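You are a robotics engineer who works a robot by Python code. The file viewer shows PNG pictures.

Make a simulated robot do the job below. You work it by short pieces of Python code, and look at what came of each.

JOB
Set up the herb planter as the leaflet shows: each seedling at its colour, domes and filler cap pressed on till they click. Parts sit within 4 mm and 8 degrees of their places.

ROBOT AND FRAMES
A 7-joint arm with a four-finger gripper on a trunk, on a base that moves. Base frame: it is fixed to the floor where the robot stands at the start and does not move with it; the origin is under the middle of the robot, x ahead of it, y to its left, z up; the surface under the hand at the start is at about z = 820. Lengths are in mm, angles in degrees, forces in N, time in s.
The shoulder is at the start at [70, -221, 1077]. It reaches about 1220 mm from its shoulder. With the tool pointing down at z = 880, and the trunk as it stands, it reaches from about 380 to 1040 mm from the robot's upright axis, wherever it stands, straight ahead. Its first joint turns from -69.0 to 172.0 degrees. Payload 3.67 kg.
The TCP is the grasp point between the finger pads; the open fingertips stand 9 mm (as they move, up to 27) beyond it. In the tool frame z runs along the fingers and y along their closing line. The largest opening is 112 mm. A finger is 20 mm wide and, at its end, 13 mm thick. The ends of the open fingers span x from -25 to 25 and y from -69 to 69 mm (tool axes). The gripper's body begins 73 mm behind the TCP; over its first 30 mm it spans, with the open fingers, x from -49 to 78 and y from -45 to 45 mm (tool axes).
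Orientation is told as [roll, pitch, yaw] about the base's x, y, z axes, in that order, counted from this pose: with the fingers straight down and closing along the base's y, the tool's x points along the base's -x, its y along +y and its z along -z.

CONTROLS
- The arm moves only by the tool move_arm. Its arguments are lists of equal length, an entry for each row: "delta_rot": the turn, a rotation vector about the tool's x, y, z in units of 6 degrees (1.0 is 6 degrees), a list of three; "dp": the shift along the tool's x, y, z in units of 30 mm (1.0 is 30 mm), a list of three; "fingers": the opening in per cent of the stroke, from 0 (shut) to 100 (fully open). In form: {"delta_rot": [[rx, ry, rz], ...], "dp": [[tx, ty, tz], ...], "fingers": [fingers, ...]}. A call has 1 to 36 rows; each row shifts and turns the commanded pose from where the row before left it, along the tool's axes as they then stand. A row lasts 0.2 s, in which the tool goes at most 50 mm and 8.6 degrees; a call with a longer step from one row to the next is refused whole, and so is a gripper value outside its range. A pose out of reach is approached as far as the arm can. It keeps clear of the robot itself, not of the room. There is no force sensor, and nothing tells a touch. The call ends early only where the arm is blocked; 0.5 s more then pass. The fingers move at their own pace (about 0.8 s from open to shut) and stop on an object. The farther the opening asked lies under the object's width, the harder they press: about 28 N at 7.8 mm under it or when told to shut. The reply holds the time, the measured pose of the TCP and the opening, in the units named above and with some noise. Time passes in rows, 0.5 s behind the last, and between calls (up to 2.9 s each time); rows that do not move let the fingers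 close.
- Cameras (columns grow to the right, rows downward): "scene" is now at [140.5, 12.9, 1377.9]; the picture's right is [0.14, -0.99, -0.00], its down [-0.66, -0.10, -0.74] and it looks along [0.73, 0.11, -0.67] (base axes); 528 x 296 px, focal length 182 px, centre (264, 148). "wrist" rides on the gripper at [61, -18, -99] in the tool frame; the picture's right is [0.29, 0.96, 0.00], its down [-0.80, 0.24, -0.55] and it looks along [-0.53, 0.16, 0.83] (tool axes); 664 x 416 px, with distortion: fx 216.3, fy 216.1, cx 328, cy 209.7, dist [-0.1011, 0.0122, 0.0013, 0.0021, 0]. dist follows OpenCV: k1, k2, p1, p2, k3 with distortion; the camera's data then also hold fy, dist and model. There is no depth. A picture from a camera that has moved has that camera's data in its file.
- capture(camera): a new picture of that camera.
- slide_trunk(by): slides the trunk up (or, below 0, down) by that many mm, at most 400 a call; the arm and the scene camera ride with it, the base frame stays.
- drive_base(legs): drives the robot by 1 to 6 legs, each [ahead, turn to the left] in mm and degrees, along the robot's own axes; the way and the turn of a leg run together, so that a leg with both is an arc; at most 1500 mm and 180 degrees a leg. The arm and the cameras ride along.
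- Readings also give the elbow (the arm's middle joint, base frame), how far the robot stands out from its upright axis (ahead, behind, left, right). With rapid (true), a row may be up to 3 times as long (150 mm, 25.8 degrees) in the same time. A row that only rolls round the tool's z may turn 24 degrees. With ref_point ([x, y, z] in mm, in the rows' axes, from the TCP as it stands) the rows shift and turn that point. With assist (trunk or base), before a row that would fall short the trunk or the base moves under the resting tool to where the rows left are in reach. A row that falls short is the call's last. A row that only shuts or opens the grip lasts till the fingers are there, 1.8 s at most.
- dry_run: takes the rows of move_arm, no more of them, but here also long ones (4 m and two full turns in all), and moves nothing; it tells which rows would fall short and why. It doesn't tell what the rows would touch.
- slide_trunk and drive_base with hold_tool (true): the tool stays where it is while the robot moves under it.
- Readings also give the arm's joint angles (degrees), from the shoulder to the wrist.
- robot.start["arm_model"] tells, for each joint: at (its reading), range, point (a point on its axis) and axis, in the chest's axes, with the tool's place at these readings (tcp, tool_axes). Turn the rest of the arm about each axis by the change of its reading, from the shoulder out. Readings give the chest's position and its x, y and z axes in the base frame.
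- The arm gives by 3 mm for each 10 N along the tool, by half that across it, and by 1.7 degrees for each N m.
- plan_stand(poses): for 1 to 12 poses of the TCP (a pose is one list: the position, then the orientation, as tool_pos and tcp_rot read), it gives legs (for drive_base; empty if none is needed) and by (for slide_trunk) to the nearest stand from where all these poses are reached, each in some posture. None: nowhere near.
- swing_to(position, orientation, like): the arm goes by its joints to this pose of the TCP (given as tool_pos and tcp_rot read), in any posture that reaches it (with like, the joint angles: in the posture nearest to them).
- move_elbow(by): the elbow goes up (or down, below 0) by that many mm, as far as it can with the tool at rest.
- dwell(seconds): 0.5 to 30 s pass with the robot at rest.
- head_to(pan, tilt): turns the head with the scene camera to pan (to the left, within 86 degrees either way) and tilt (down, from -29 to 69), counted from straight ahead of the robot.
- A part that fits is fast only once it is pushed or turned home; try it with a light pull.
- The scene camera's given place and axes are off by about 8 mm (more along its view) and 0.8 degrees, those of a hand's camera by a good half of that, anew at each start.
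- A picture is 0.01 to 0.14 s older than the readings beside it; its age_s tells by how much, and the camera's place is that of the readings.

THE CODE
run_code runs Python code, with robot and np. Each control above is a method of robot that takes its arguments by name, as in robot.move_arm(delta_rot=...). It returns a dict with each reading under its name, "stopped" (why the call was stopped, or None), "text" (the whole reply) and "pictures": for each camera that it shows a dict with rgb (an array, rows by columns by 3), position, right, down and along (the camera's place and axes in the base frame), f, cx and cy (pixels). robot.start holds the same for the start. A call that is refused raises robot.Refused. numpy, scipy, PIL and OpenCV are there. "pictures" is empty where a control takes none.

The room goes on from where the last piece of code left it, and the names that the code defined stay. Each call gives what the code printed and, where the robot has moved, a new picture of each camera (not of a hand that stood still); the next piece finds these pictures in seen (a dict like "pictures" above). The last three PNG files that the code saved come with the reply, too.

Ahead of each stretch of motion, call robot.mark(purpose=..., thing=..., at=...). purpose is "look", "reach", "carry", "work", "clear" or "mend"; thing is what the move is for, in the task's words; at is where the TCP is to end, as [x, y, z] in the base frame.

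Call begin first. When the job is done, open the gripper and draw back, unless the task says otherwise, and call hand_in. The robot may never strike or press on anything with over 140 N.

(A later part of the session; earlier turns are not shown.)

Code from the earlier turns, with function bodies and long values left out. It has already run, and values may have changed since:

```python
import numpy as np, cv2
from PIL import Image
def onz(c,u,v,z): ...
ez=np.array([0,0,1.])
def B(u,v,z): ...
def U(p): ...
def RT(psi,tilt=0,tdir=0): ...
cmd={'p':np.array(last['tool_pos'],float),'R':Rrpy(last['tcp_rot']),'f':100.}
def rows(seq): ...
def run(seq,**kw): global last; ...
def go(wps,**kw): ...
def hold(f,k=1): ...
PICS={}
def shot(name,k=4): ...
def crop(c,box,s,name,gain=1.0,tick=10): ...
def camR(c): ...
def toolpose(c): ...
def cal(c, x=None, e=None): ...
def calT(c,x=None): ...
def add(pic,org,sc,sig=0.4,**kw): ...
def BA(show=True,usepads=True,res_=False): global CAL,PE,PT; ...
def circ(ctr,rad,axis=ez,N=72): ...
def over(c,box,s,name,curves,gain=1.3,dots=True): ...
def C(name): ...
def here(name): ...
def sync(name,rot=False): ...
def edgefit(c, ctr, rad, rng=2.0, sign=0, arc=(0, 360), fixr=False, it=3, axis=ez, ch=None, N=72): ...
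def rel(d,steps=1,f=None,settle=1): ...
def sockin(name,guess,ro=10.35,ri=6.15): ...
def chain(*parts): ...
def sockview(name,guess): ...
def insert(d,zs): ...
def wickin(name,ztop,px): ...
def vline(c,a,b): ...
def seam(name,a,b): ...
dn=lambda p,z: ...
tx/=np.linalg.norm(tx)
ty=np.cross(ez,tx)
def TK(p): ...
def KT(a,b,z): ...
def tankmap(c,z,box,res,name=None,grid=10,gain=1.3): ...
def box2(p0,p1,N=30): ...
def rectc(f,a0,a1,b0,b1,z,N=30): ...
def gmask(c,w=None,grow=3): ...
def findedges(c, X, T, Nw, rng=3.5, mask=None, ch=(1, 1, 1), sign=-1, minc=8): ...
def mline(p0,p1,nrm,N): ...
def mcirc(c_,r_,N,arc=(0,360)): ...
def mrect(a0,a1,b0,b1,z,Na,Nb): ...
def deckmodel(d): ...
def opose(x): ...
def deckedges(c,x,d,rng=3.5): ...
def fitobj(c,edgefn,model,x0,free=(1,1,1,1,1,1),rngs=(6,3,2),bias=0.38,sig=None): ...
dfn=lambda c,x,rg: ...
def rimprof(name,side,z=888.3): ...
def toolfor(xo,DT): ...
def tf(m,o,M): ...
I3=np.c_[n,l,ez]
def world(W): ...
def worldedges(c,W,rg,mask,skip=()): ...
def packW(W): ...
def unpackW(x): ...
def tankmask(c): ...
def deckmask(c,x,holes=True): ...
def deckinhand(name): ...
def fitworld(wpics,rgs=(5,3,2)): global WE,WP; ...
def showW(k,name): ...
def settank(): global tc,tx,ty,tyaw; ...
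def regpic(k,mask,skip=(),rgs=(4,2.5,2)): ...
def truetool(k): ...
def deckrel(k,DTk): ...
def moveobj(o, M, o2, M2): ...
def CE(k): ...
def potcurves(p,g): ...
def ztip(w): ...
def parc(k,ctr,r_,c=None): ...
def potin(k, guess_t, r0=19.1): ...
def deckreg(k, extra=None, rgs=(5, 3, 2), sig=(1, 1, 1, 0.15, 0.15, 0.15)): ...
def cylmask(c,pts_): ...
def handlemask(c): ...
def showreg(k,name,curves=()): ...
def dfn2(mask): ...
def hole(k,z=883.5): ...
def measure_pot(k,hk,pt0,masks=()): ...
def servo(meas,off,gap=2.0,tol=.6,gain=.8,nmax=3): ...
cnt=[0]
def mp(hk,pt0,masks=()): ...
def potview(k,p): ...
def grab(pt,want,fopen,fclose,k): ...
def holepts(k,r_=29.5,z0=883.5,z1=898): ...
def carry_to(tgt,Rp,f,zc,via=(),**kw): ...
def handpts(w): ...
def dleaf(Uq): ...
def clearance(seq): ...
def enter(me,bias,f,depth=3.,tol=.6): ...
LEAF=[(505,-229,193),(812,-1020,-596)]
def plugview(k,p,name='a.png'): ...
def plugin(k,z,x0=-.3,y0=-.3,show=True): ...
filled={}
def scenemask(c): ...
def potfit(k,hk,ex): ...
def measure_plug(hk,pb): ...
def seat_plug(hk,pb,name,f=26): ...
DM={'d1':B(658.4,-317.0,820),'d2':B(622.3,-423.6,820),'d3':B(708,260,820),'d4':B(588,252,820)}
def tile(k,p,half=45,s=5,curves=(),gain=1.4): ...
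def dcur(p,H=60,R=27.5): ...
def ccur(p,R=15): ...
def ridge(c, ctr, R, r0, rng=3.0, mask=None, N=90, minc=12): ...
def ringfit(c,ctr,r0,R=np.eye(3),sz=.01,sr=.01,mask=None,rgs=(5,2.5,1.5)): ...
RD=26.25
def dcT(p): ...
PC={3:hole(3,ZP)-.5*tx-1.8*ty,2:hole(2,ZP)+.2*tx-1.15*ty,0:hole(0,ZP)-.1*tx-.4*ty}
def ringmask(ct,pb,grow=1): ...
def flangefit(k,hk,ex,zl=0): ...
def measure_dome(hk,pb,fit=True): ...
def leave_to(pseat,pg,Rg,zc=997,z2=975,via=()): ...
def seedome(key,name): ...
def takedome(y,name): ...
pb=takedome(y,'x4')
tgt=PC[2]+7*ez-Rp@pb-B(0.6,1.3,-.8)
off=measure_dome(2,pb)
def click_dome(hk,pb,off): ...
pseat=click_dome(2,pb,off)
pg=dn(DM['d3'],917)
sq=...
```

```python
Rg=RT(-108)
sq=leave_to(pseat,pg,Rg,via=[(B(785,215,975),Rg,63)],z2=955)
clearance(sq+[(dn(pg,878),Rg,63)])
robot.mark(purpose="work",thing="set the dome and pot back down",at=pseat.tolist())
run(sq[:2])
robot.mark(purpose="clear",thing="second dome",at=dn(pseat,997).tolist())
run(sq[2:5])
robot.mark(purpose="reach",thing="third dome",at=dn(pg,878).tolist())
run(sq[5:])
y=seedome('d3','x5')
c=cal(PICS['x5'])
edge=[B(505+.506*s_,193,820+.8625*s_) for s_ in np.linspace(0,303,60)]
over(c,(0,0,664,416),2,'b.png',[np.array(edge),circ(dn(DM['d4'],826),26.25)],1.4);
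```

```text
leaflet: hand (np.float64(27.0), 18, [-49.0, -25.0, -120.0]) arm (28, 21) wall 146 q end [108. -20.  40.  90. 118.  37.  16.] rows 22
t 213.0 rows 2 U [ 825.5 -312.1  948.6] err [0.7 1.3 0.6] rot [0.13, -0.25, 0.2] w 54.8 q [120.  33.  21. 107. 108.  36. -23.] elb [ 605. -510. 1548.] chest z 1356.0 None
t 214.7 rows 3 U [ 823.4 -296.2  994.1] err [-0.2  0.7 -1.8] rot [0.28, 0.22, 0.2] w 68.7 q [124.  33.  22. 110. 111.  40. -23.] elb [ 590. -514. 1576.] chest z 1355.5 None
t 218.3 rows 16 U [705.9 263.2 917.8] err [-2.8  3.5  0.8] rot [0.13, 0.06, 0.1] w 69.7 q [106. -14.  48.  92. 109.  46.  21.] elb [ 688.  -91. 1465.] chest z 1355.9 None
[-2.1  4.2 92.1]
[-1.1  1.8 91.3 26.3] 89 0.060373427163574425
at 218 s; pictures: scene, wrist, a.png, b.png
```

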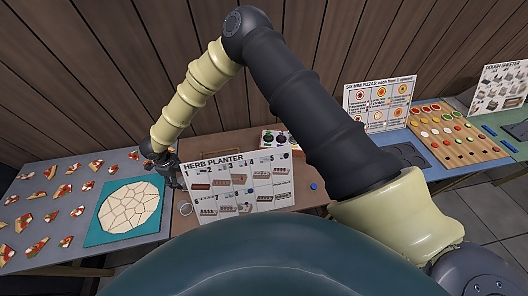

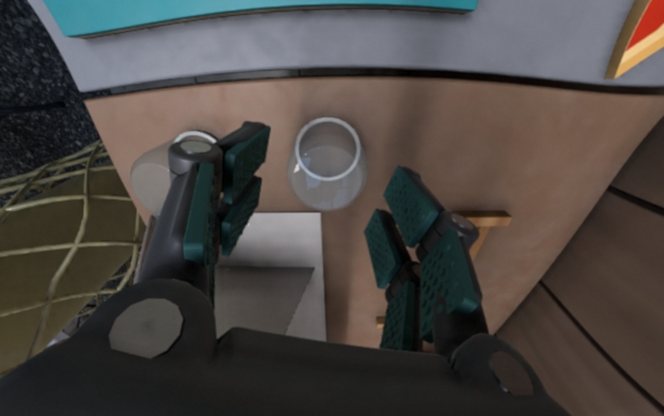

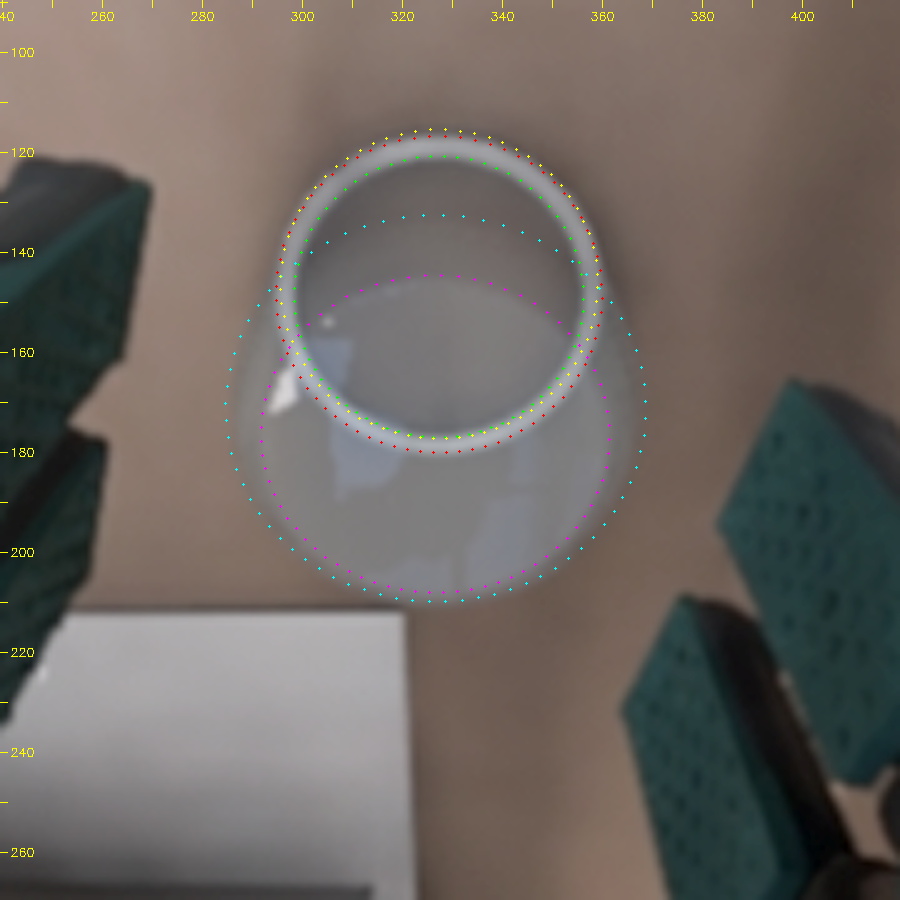

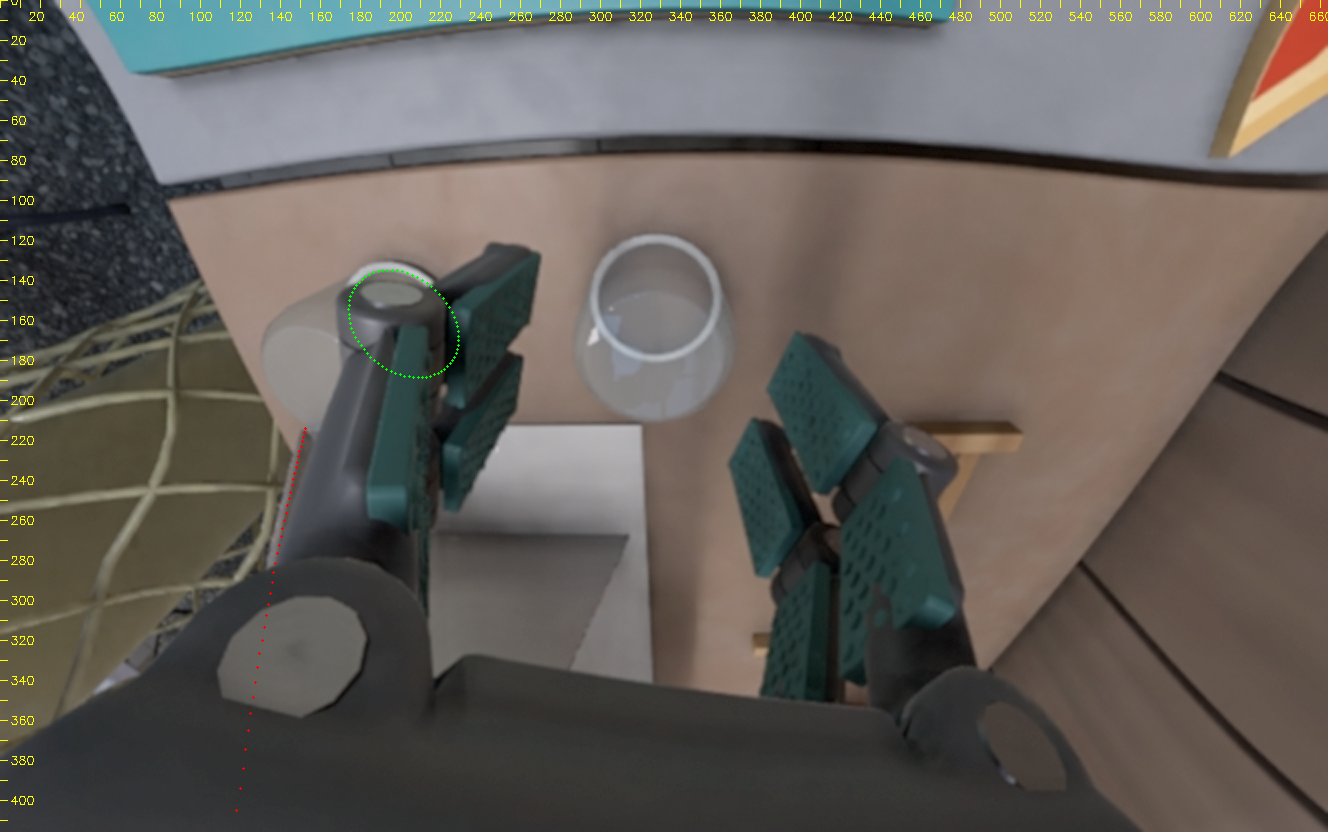

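```python
c=cal(PICS['x5']);tp,Rt=toolpose(PICS['x5'])
print('d3',U(tp+Rt@y[:3]),'plate',U(onz(c,320.3,211.8,823.6)),U(onz(c,255,211.5,823.6)),'corner',U(onz(c,151.5,214,822)))
pb=takedome(y,'x6')
c=cal(PICS['x6'])
over(c,(0,0,664,416),2,'b.png',[np.array(edge),circ(dn(DM['d4'],826),26.25)],1.4);
```

```text
d3 [706.8 261.4 826.8] plate [698.7 196.5 823.6] [630.6 197.3 823.6] corner [505.8 193.8 822. ]
t 220.1 rows 5 U [708.7 262.2 878.9] err [-1.9  3.8  1.2] rot [0.19, -0.06, 0.1] w 54.2 q [100. -13.  48.  90. 104.  47.  22.] elb [ 697.  -96. 1424.] chest z 1355.9 None
[-1.3 -0.8 52.4 26.2] 86 0.06165159405014049
at 220 s; pictures: scene, wrist, a.png, b.png
```

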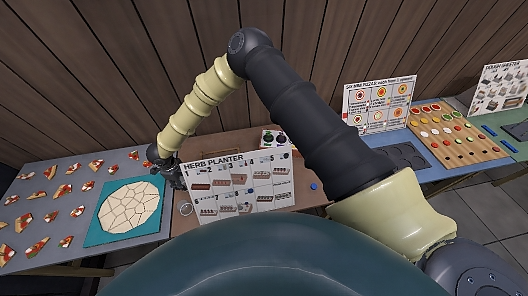

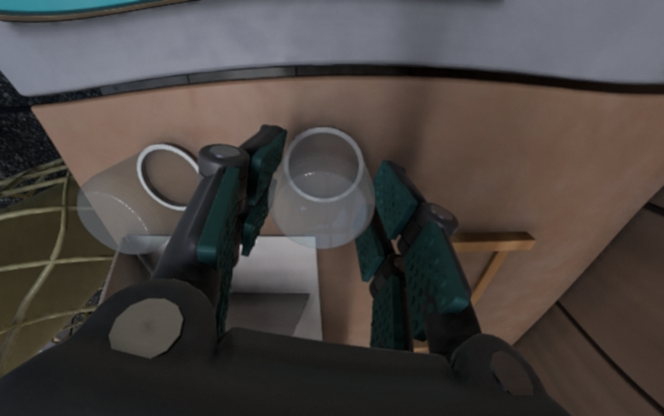

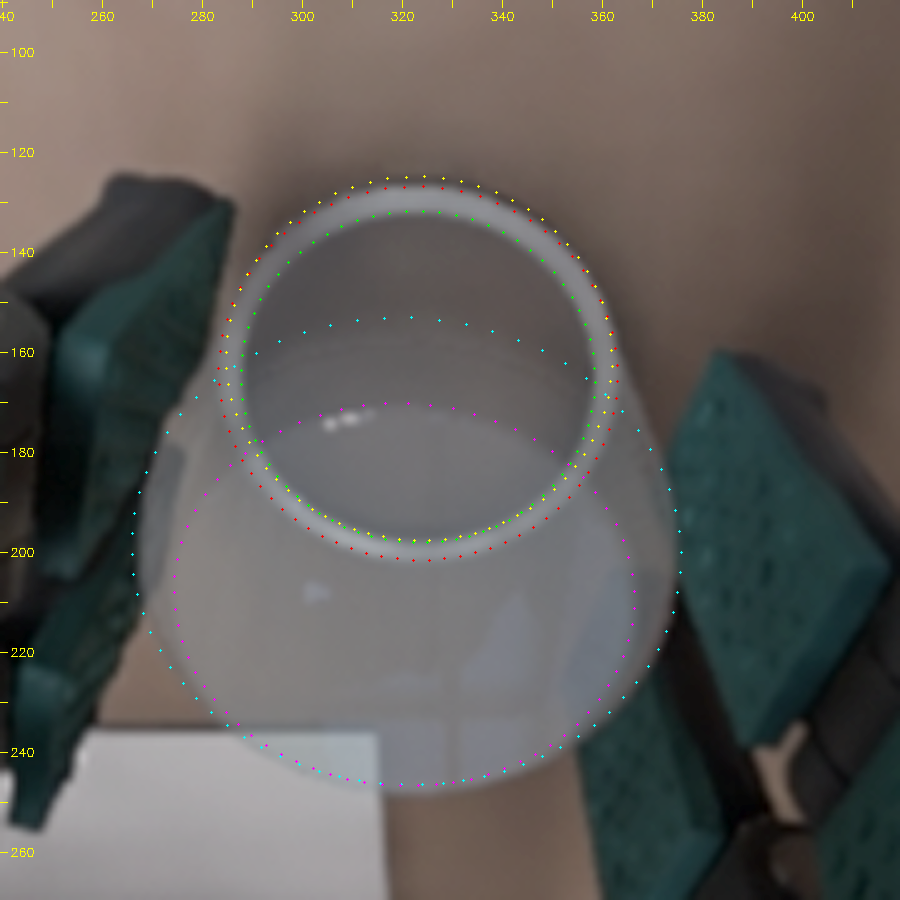

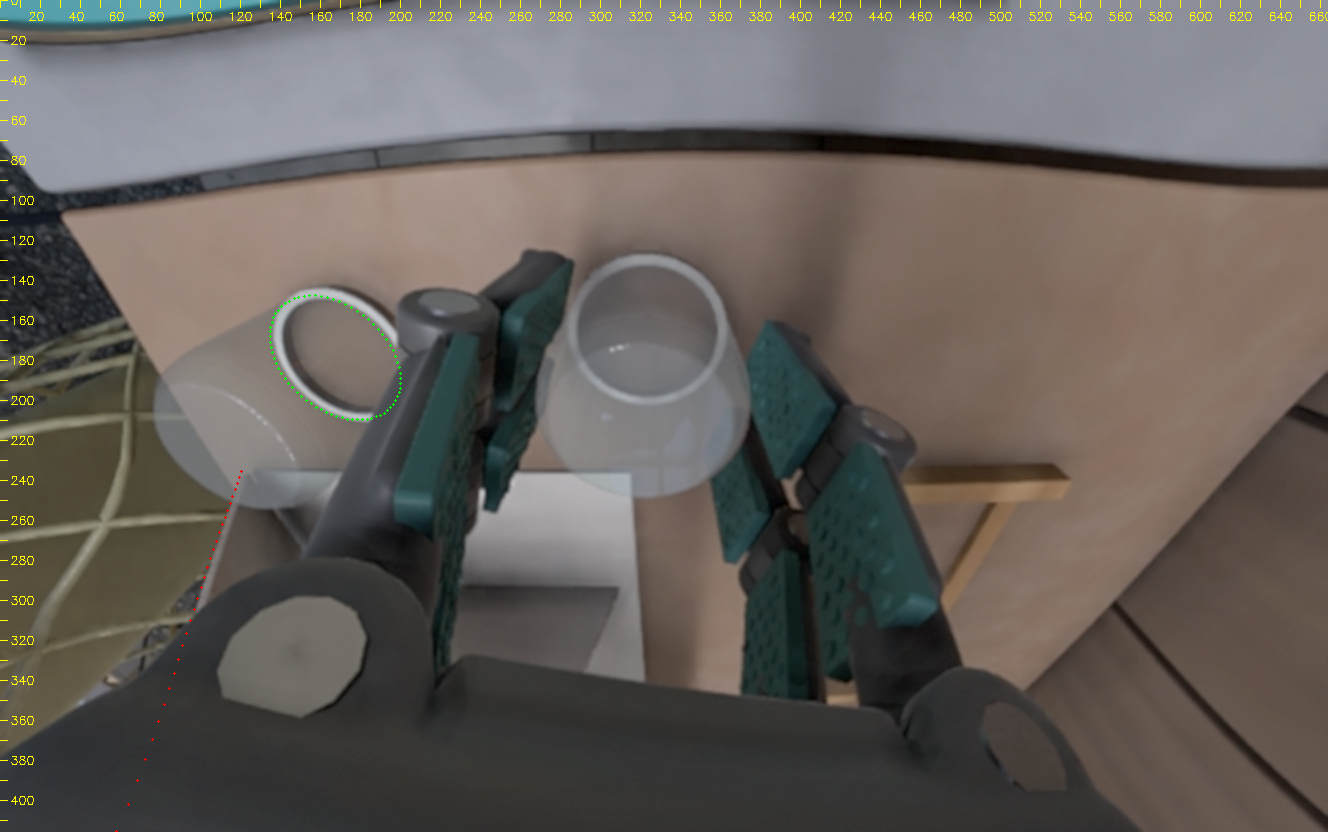

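```python
y4,nq,rs=ringfit(c,dn(DM['d4'],826),RD,mask=gmask(PICS['x6']));print('d4',U(y4[:3]),nq,rs,'plate',U(onz(c,315.5,236,823.6)),U(onz(c,150,235.5,823.6)),U(onz(c,123,236,823.6)))
Rp=RT(-108)
tgt=PC[1]+7*ez-Rp@pb-B(0.9,1.0,-.8)
p0=cmd['p'].copy()
sq=chain(('go',[(dn(p0,925),None,None),(B(790,215,965),None,None),(B(830,-120,1016),None,None),(dn(tgt,1016),Rp,None),(tgt+ez*10,Rp,None)],dict(blend=24)),[(tgt+ez*3.5,Rp,40),(tgt,Rp,40)])
clearance(sq)
for p,R,f in sq: print(U(p).round(),round(np.linalg.norm(dn(p-tgt,0))),end=' ')
robot.mark(purpose="carry",thing="third dome",at=(tgt-15*ez).tolist())
run(sq)
off=measure_dome(1,pb)
showreg('m%d'%cnt[0],'b.png')
```

```text
d4 [594.5 253.4 826. ] 47 0.10801050796276311 plate [702.  195.9 823.6] [544.9 196.3 823.6] [512.8 195.2 823.6]
leaflet: hand (np.float64(28.0), 1, [-49.0, -25.0, -150.0]) arm (37, 0) wall 136 q end [113.  36.  37. 105. 101.  49. -16.] rows 19
[711. 258. 897.] 525 [722. 252. 930.] 516 [755. 234. 947.] 491 [786. 212. 964.] 464 [795. 172. 972.] 424 [800. 131. 978.] 383 [805.  90. 984.] 341 [810.  49. 990.] 300 [815.   8. 997.] 259 [ 820.  -33. 1003.] 217 [ 825.  -74. 1009.] 176 [ 829. -116. 1015.] 134 [ 835. -157. 1016.] 93 [ 840. -199. 1016.] 51 [ 845. -240. 1014.] 9 [ 846. -249.  988.] 0 [ 846. -249.  974.] 0 [ 846. -249.  967.] 0 [ 846. -249.  964.] 0 t 224.2 rows 19 U [ 846.3 -247.3  965.3] err [0.6 1.6 1.5] rot [0.19, -0.06, 0.1] w 54.2 q [113.  36.  38. 105. 101.  49. -16.] elb [ 613. -534. 1496.] chest z 1355.6 None
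reg m54 [0.02, 1.3, 0.37, -0.19, 0.15, 0.09] 22 118 0.22
 pot 1 off from PC [0.37, 0.42] [40, 22] [-0.11, -0.26]
 off(a,b,z) [-0.6 -0.   9.1] true-cmd [1.4 1.1 1.3]
at 224 s; pictures: scene, wrist, a.png, b.png
```

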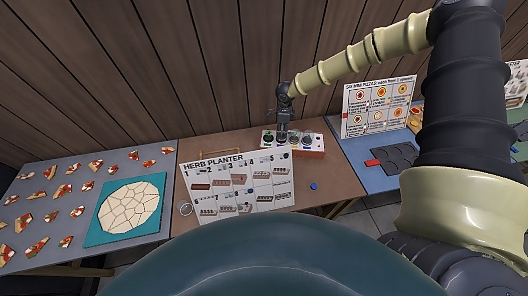

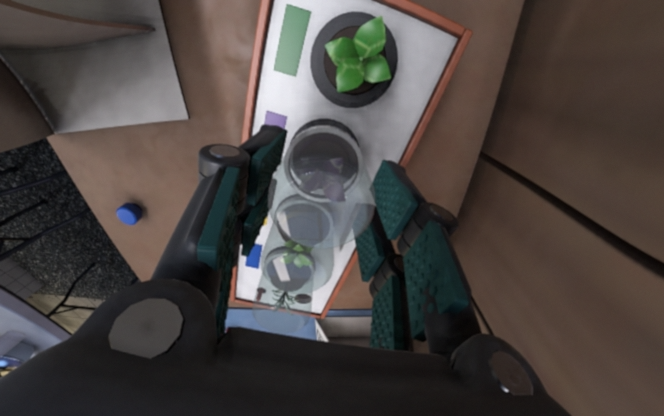

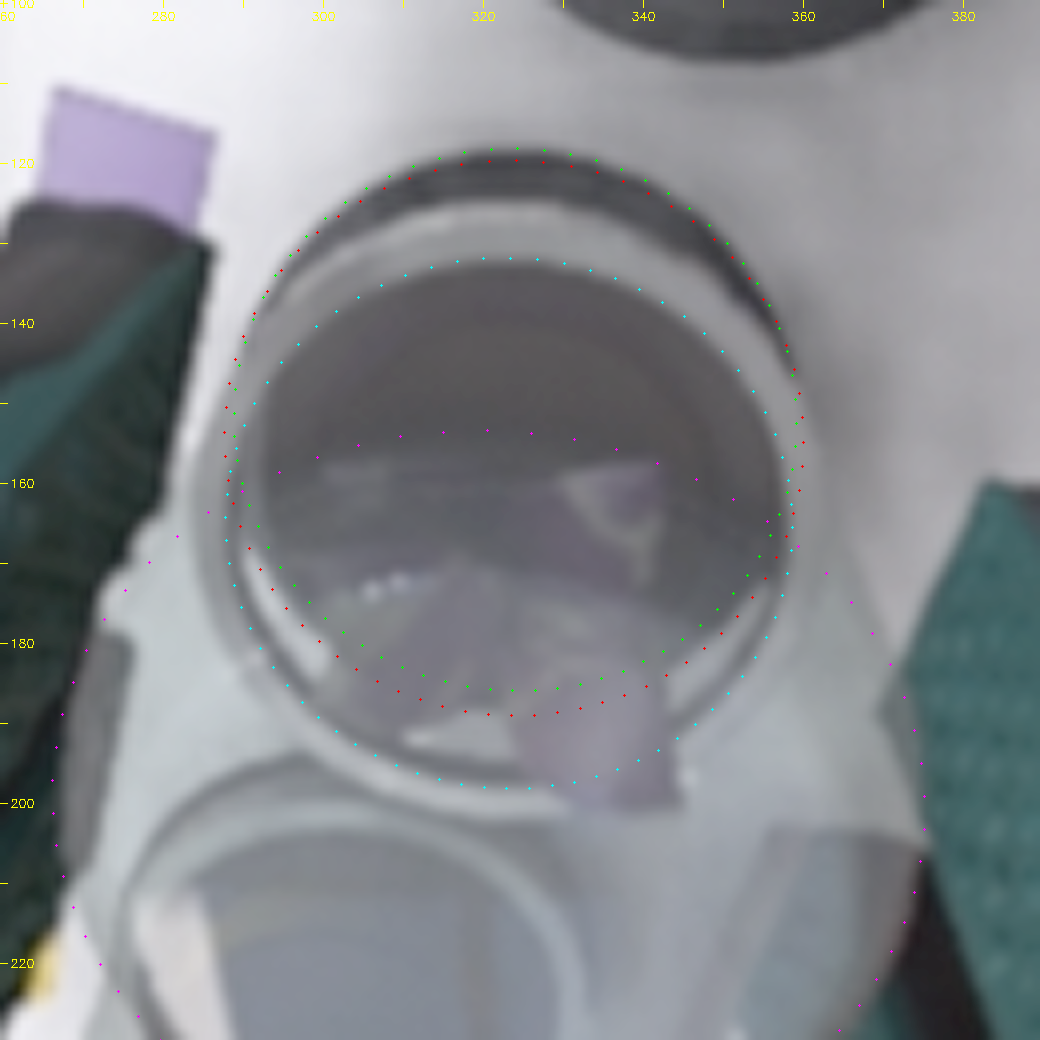

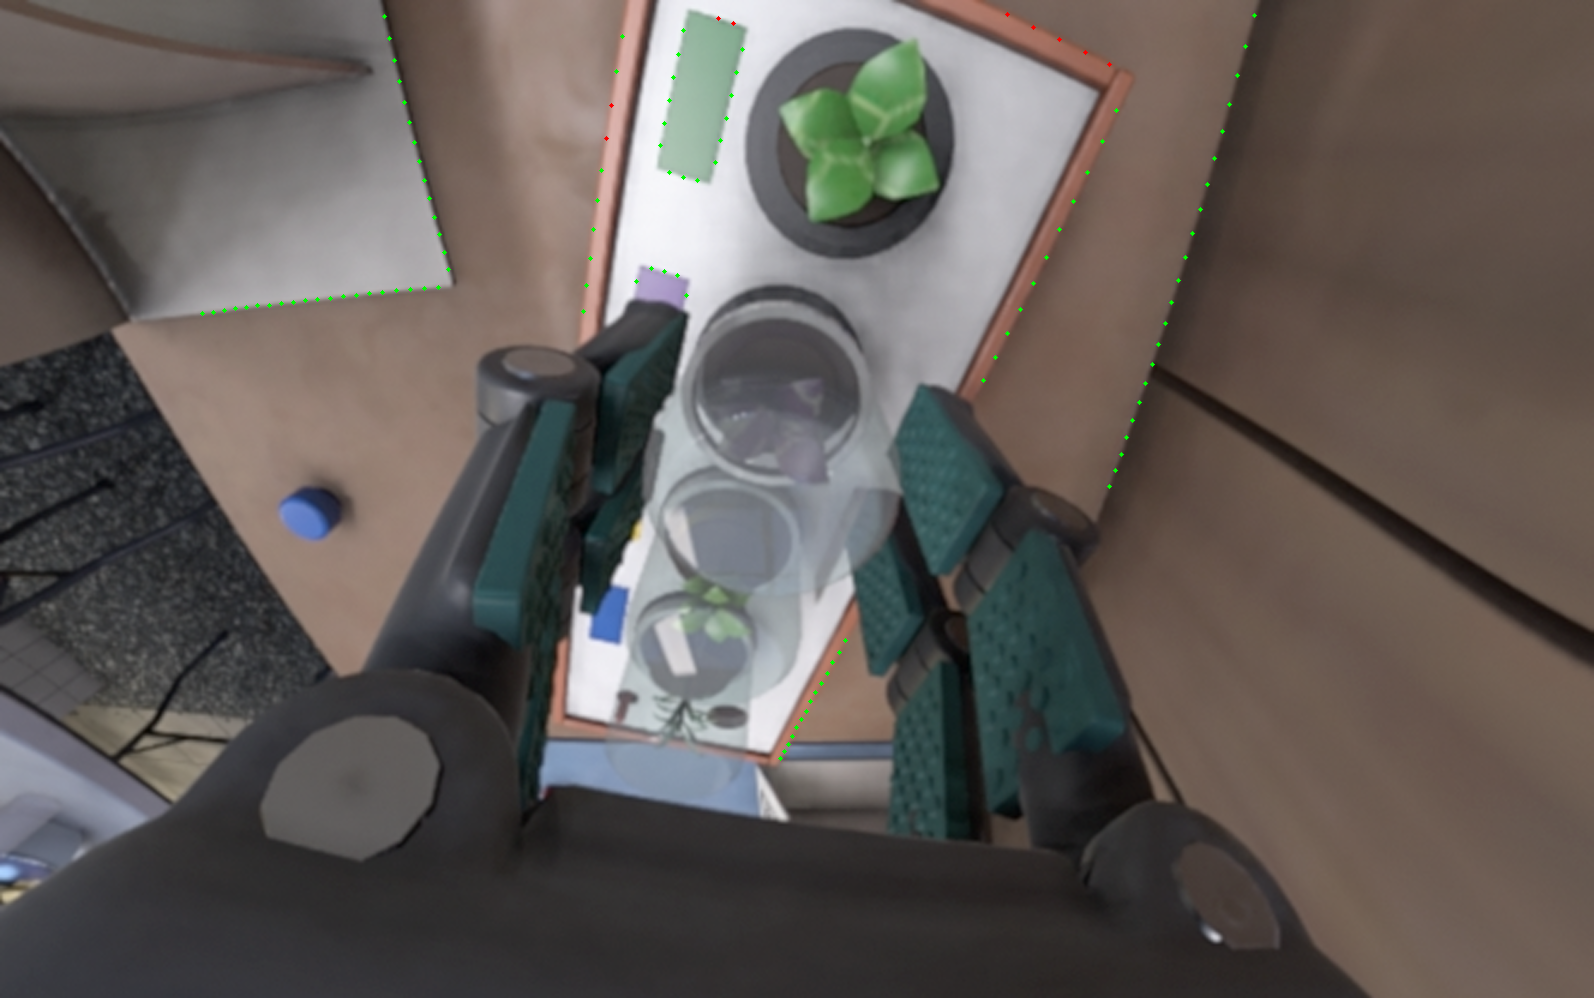

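```python
PC[1]=PC[1]+.37*tx+.42*ty
off[2]-=0.8
pseat=click_dome(1,pb,off)
```

```text
t 225.1 rows 3 U [ 846.1 -245.9  952.4] err [0.8 3.  0.9] rot [0.19, -0.06, 0.1] w 54.2 q [112.  36.  37. 105. 100.  48. -15.] elb [ 616. -531. 1489.] chest z 1355.6 None
reg m55 [0.01, 0.09, 1.47, -0.04, 0.13, -0.03] 18 109 0.16
 off(a,b,z) [-0.2 -0.7 -2.9] true-cmd [1.1 0.7 1.6]
t 226.4 rows 4 U [ 847.9 -246.   945.7] err [2.5 2.9 6.8] rot [0.06, -0.13, -0.1] w 54.2 q [111.  36.  37. 104. 100.  48. -15.] elb [ 617. -527. 1483.] chest z 1354.9 None
reg m56 [-0.16, -0.62, -0.28, -0.23, 0.09, 0.04] 17 105 0.22
 off(a,b,z) [-0.  -0.2 -9.4] true-cmd [1.4 0.6 7.7]
t 227.5 rows 3 U [ 846.  -245.6  949.3] err [0.6 3.3 0.3] rot [0.29, -0.09, 0.1] w 54.2 q [111.  36.  37. 105. 100.  48. -15.] elb [ 616. -530. 1488.] chest z 1355.0 None
reg m57 [0.55, -1.0, -0.07, -0.16, 0.08, 0.14] 18 107 0.22
 off(a,b,z) [-0.3 -0.5 -6. ] true-cmd [1.2 0.8 1. ]
at 228 s; pictures: scene, wrist, a.png, b.png
```

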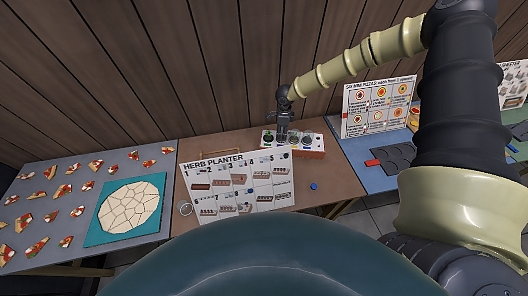

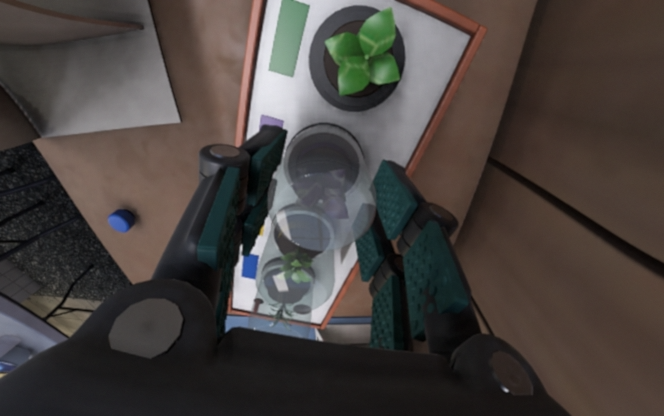

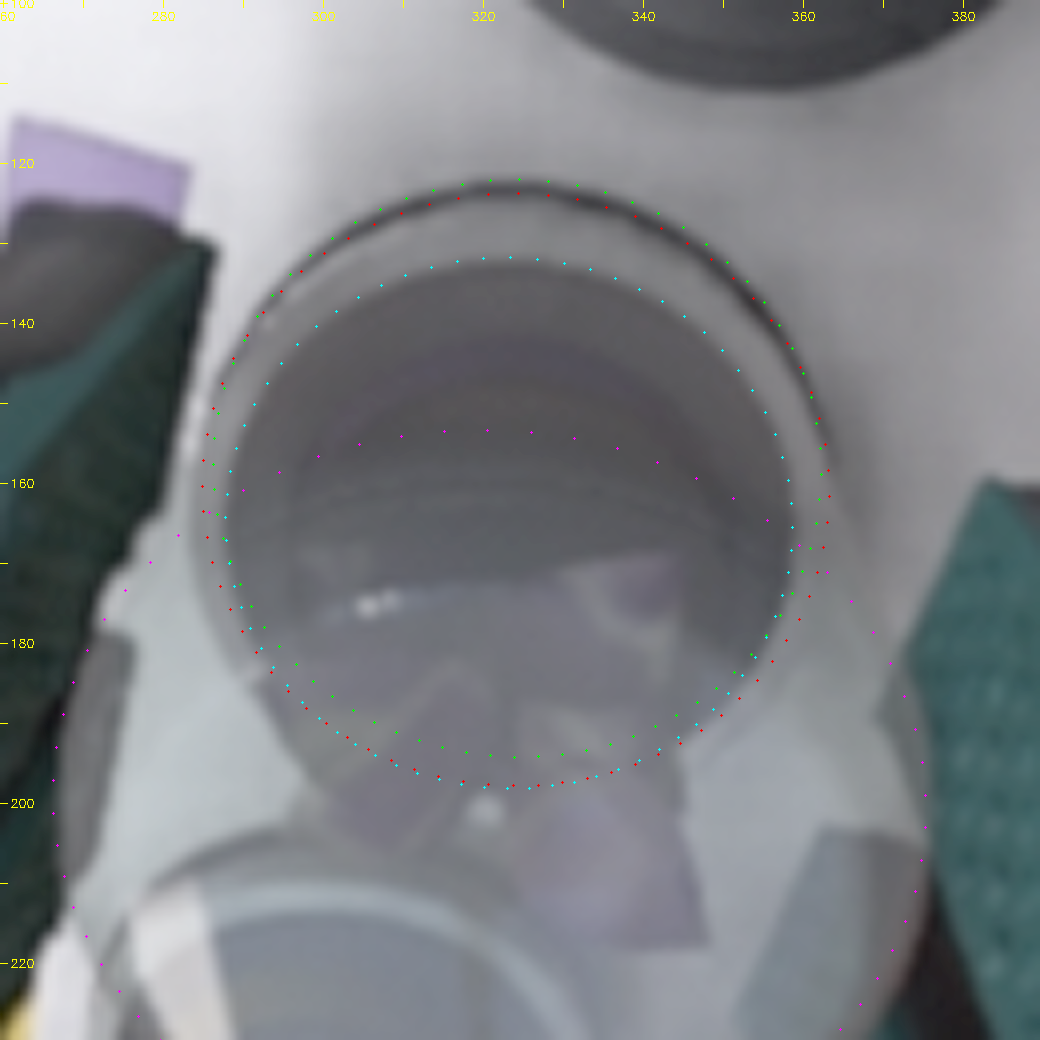

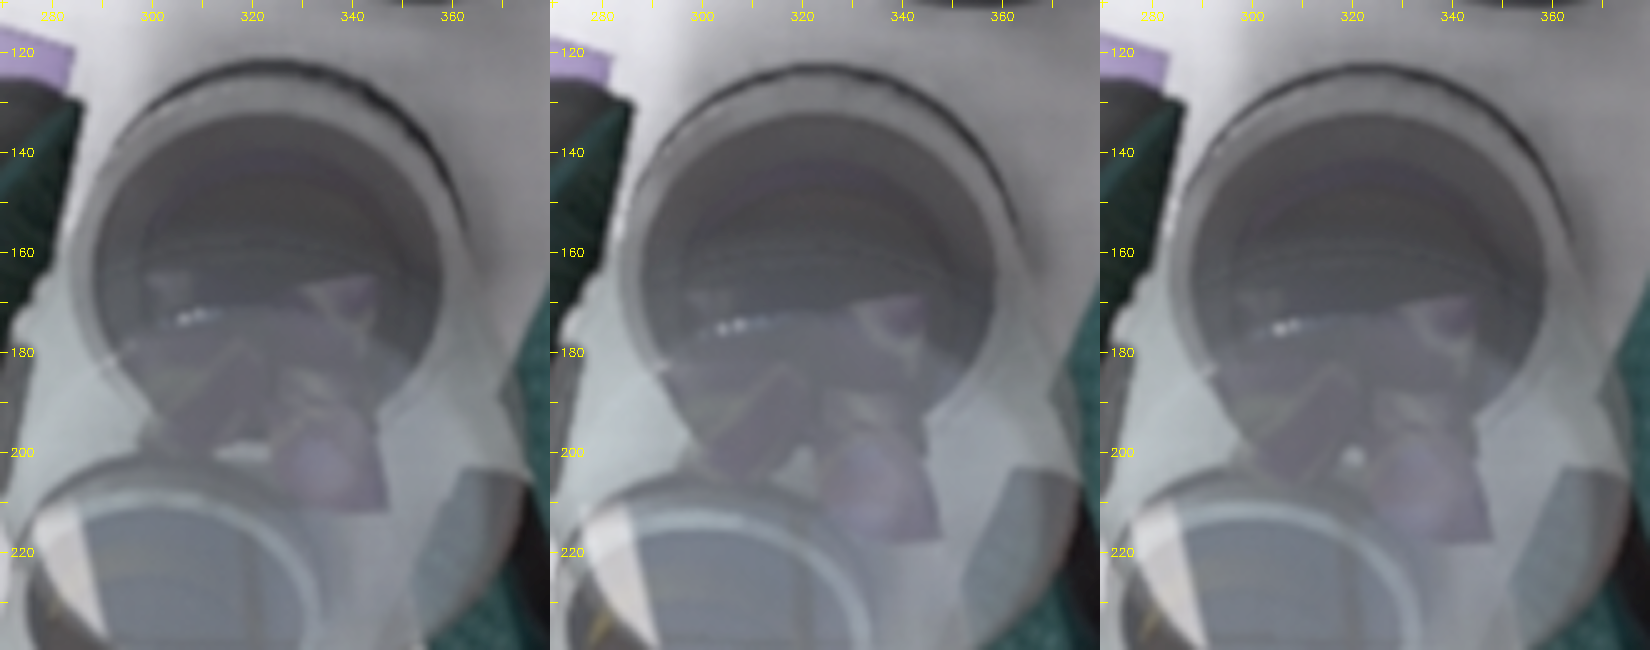

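```python
filled[1]=(28,953)
LEAF[0]=(505,-229,193.5)   # in commanded coordinates
DM['d4']=B(593.3,253.6,820)
for ps in(-80,-90,-100,-108):
    Rg=RT(ps);pg=dn(DM['d4'],917)+Rg@[15,0,0]-B(-2.3,3.5,0)
    sq=leave_to(pseat,pg,Rg,via=[(B(790,200,975),None,63),(B(715,295,955),Rg,63)],z2=940);print(ps,end=' ')
    clearance(sq+[(dn(pg,878),Rg,63)])
for p,R,f in sq: print(U(p).round(),round(f),end=' ')
print(robot.dry_run(**rows(sq+[(dn(pg,878),Rg,63)]))['text'][:200])
```

```text
-80 leaflet: hand (np.float64(22.0), 23, [-49.0, -25.0, -90.0]) arm (34, 23) wall 126 q end [102. -16.  50. 102.  94.  46.  12.] rows 24
-90 leaflet: hand (np.float64(23.0), 22, [-49.0, 0.0, -90.0]) arm (33, 22) wall 126 q end [103. -17.  49. 102.  95.  45.  22.] rows 23
-100 leaflet: hand (np.float64(19.0), 22, [-49.0, 25.0, -120.0]) arm (33, 22) wall 126 q end [103. -18.  49. 101.  97.  44.  31.] rows 23
-108 leaflet: hand (np.float64(17.0), 22, [-49.0, 25.0, -120.0]) arm (32, 22) wall 126 q end [104. -18.  48. 101.  98.  43.  39.] rows 23
[ 845. -249.  946.] 40 [ 845. -249.  944.] 40 [ 845. -249.  944.] 60 [ 845. -249.  963.] 61 [ 844. -235.  995.] 62 [ 838. -192.  994.] 62 [ 833. -149.  992.] 62 [ 828. -106.  990.] 62 [822. -63. 988.] 62 [817. -20. 986.] 63 [812.  23. 984.] 63 [807.  66. 982.] 63 [801. 109. 979.] 63 [796. 151. 977.] 63 [789. 194. 975.] 63 [766. 230. 969.] 63 [740. 264. 962.] 63 [708. 290. 954.] 63 [666. 282. 949.] 63 [625. 271. 943.] 63 [600. 264. 932.] 63 [600. 264. 917.] 63 every row is in reach
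at 228 s; pictures: scene, wrist
```

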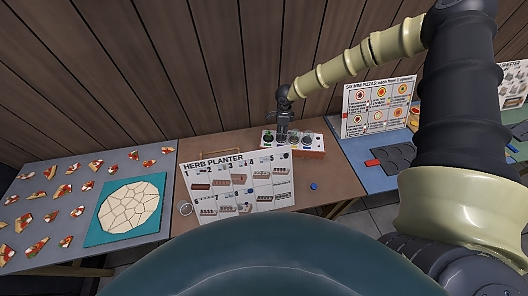

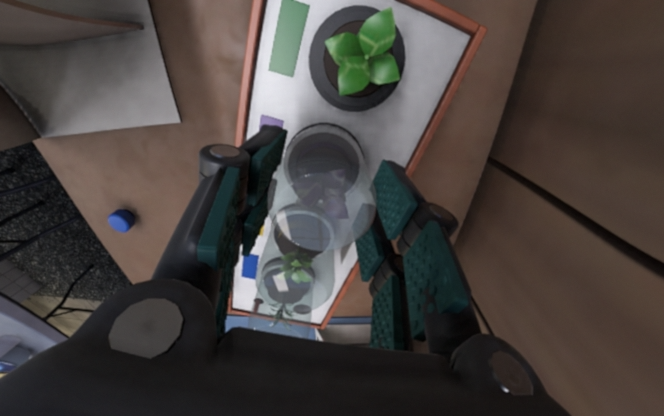

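```python
Rg=RT(-90);pg=dn(DM['d4'],917)+Rg@[15,0,0]-B(-2.3,3.5,0)
sq=leave_to(pseat+1*ez,pg,Rg,via=[(B(790,200,975),None,63),(B(715,295,955),Rg,63)],z2=940)
clearance(sq+[(dn(pg,878),Rg,63)])
robot.mark(purpose="work",thing="set the dome and pot back down",at=pseat.tolist())
run(sq[:2])
robot.mark(purpose="clear",thing="third dome",at=dn(pseat,997).tolist())
run(sq[2:5])
robot.mark(purpose="reach",thing="fourth dome",at=dn(pg,878).tolist())
run(sq[5:])
y=seedome('d4','x7')
c=cal(PICS['x7'])
edge=[B(505+.506*s_,196,820+.8625*s_) for s_ in np.linspace(0,303,60)]
over(c,(0,0,664,416),2,'b.png',[np.array(edge)],1.4);
```

```text
leaflet: hand (np.float64(23.0), 22, [-49.0, 0.0, -90.0]) arm (33, 22) wall 126 q end [103. -17.  49. 102.  95.  45.  22.] rows 23
t 228.3 rows 2 U [ 845.8 -246.   945.2] err [0.4 2.9 0.2] rot [0.16, -0.16, 0.1] w 54.2 q [111.  36.  37. 105. 100.  48. -15.] elb [ 618. -527. 1487.] chest z 1355.1 None
t 230.0 rows 3 U [ 844.  -231.8  995.2] err [ 0.5  1.7 -0.5] rot [0.19, -0.38, 0.1] w 69.0 q [115.  36.  38. 107. 102.  51. -15.] elb [ 607. -531. 1514.] chest z 1355.0 None
t 233.9 rows 17 U [594.8 267.  915.8] err [-0.8  1.9 -1.2] rot [0.3, 0.0, 0.1] w 70.4 q [103. -14.  54. 104.  95.  49.  21.] elb [ 692.  -85. 1449.] chest z 1357.9 None
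[-13.5  -0.6  91.5]
[-13.3  -4.5  90.2  26.3] 90 0.06093958283958647
at 234 s; pictures: scene, wrist, a.png, b.png
```

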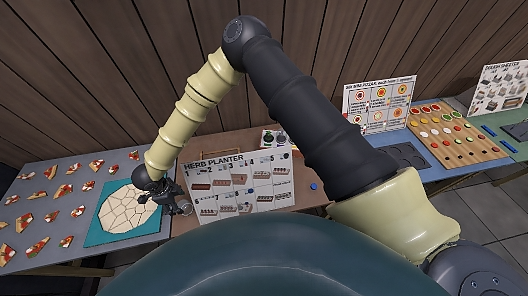

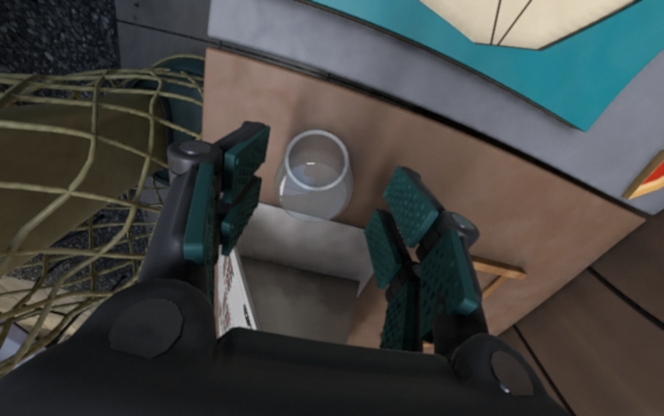

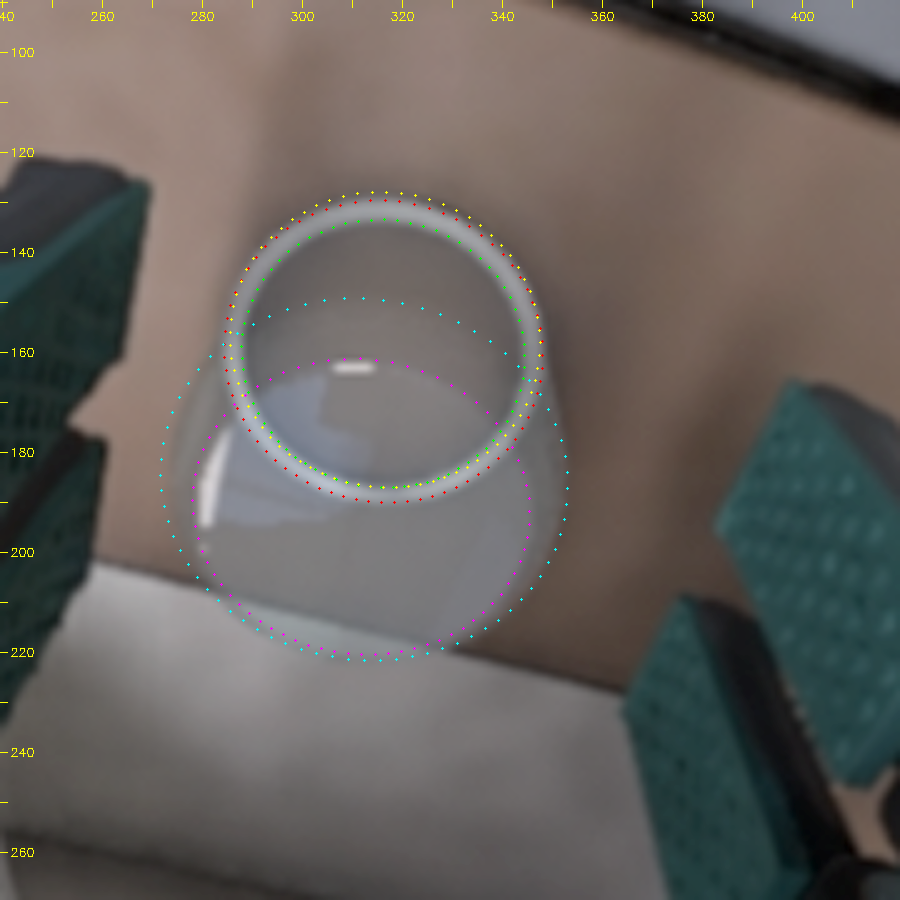

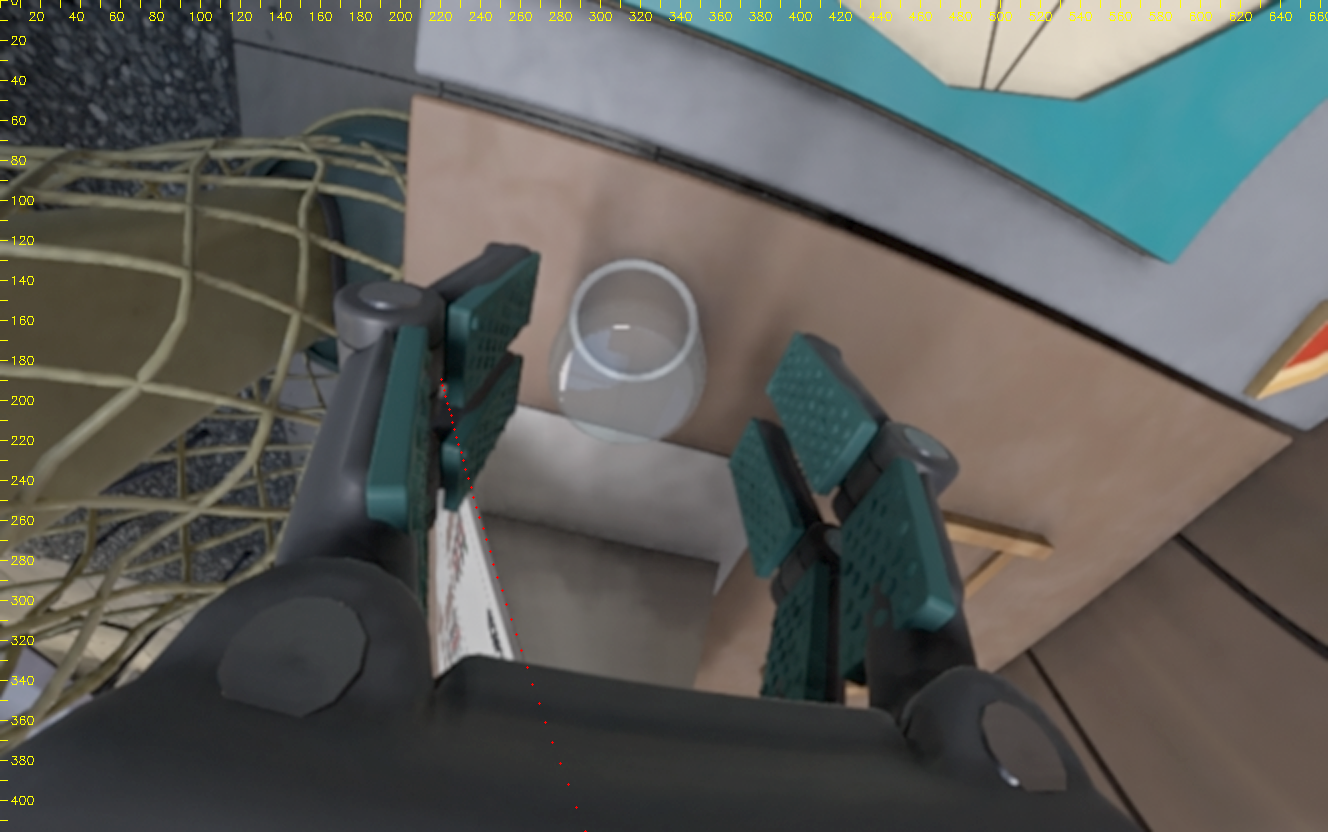

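```python
c=grab(y[:3],[-14.8,-.5,51],62,40,'x8');ct=calT(c)
yd,nq,rs=ringfit(ct,[-14.8,-.4,51],RD,sz=3,mask=gmask(c,grow=1));print(yd,nq,rs)
over(ct,(240,90,420,290),5,'a.png',dcT(yd[:3]),1.3);pb=yd[:3]+[0,0,6]
```

```text
t 235.5 rows 5 U [591.  269.4 878. ] err [-0.5  2.8  0.2] rot [0.3, 0.0, 0.1] w 55.9 q [ 97. -14.  53. 101.  90.  51.  23.] elb [ 702.  -92. 1399.] chest z 1359.9 None
[-14.   -0.7  51.   26.2] 79 0.0707181532994338
at 236 s; pictures: scene, wrist, a.png
```

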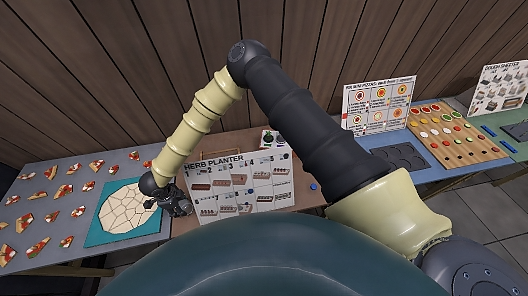

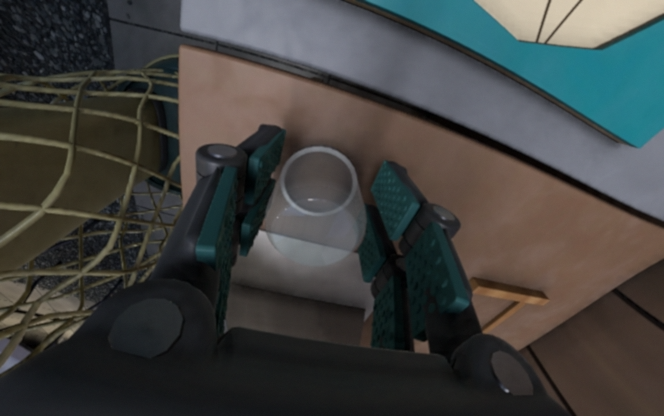

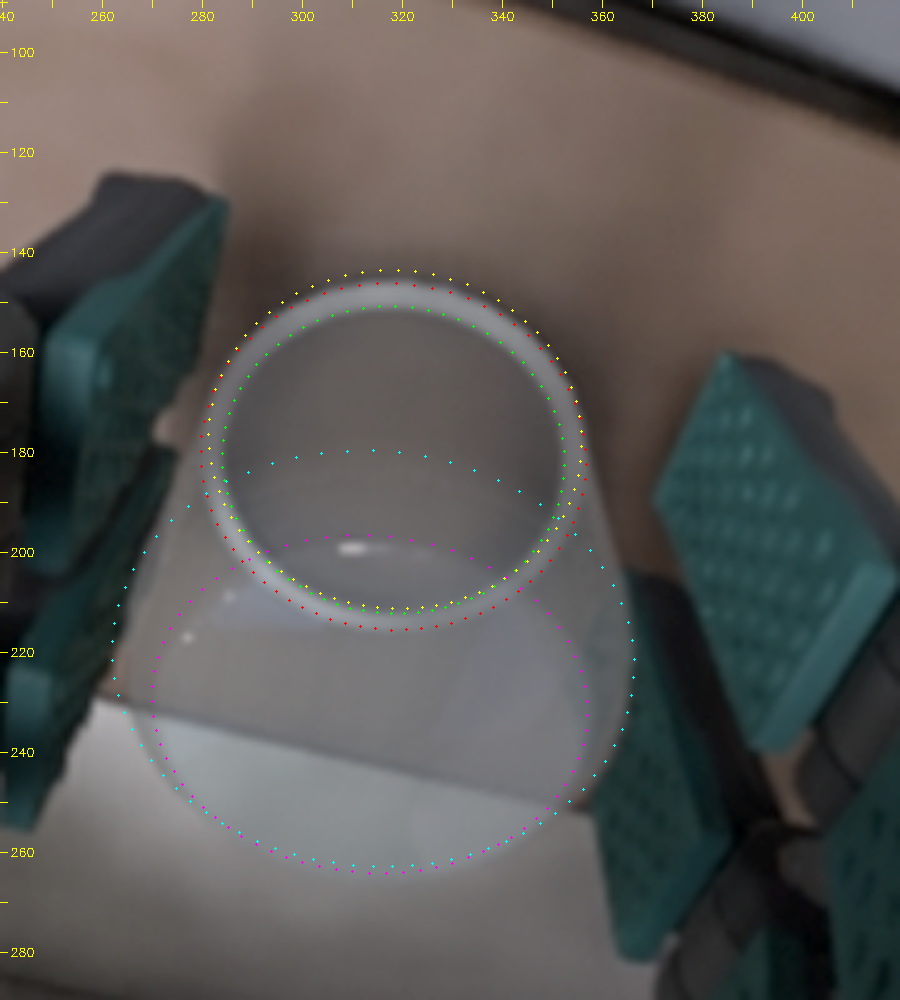

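```python
Rp=RT(-108)
tgt=PC[0]+7*ez-Rp@pb-B(1.2,1.0,1.0)
p0=cmd['p'].copy()
sq=chain(('go',[(p0+B(3,6,38),None,None),(B(715,298,945),None,None),(B(800,205,968),RT(-96),None),(B(860,-80,1016),Rp,None),(dn(tgt,1016),Rp,None),(tgt+ez*10,Rp,None)],dict(blend=24)),[(tgt+ez*3.5,Rp,40),(tgt,Rp,40)])
clearance(sq)
for p,R,f in sq: print(U(p).round(),round(np.linalg.norm(dn(p-tgt,0))),end=' ')
robot.mark(purpose="carry",thing="fourth dome",at=(tgt-15*ez).tolist())
run(sq)
off=measure_dome(0,pb)
showreg('m%d'%cnt[0],'b.png')
```

```text
leaflet: hand (np.float64(26.0), 0, [-49.0, 25.0, -120.0]) arm (44, 0) wall 111 q end [105.  32.  47. 101.  98.  54. -11.] rows 20
[593. 270. 897.] 521 [617. 277. 921.] 516 [658. 286. 931.] 504 [700. 294. 941.] 496 [736. 275. 951.] 467 [764. 244. 958.] 429 [792. 212. 966.] 392 [807. 172. 973.] 350 [816. 131. 981.] 307 [824.  89. 988.] 265 [833.  47. 995.] 222 [ 842.    6. 1002.] 179 [ 851.  -36. 1009.] 137 [ 859.  -78. 1015.] 94 [ 865. -121. 1016.] 51 [ 870. -163. 1013.] 8 [ 871. -171.  986.] 0 [ 871. -171.  971.] 0 [ 871. -171.  964.] 0 [ 871. -171.  961.] 0 t 240.0 rows 20 U [ 871.7 -168.5  958.6] err [ 0.7  2.9 -2. ] rot [-0.13, -0.06, 0.4] w 55.9 q [105.  32.  48. 101.  98.  55. -11.] elb [ 649. -495. 1456.] chest z 1359.9 None
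reg m58 [-0.05, -1.78, -0.84, -0.07, -0.02, 0.15] 0 68 0.11
 pot 0 off from PC [1.63, -0.61] [41, 20] [-0.09, -0.39]
 off(a,b,z) [-1.6  1.   5.8] true-cmd [ 1.4  1.  -0.2]
at 240 s; pictures: scene, wrist, a.png, b.png
```

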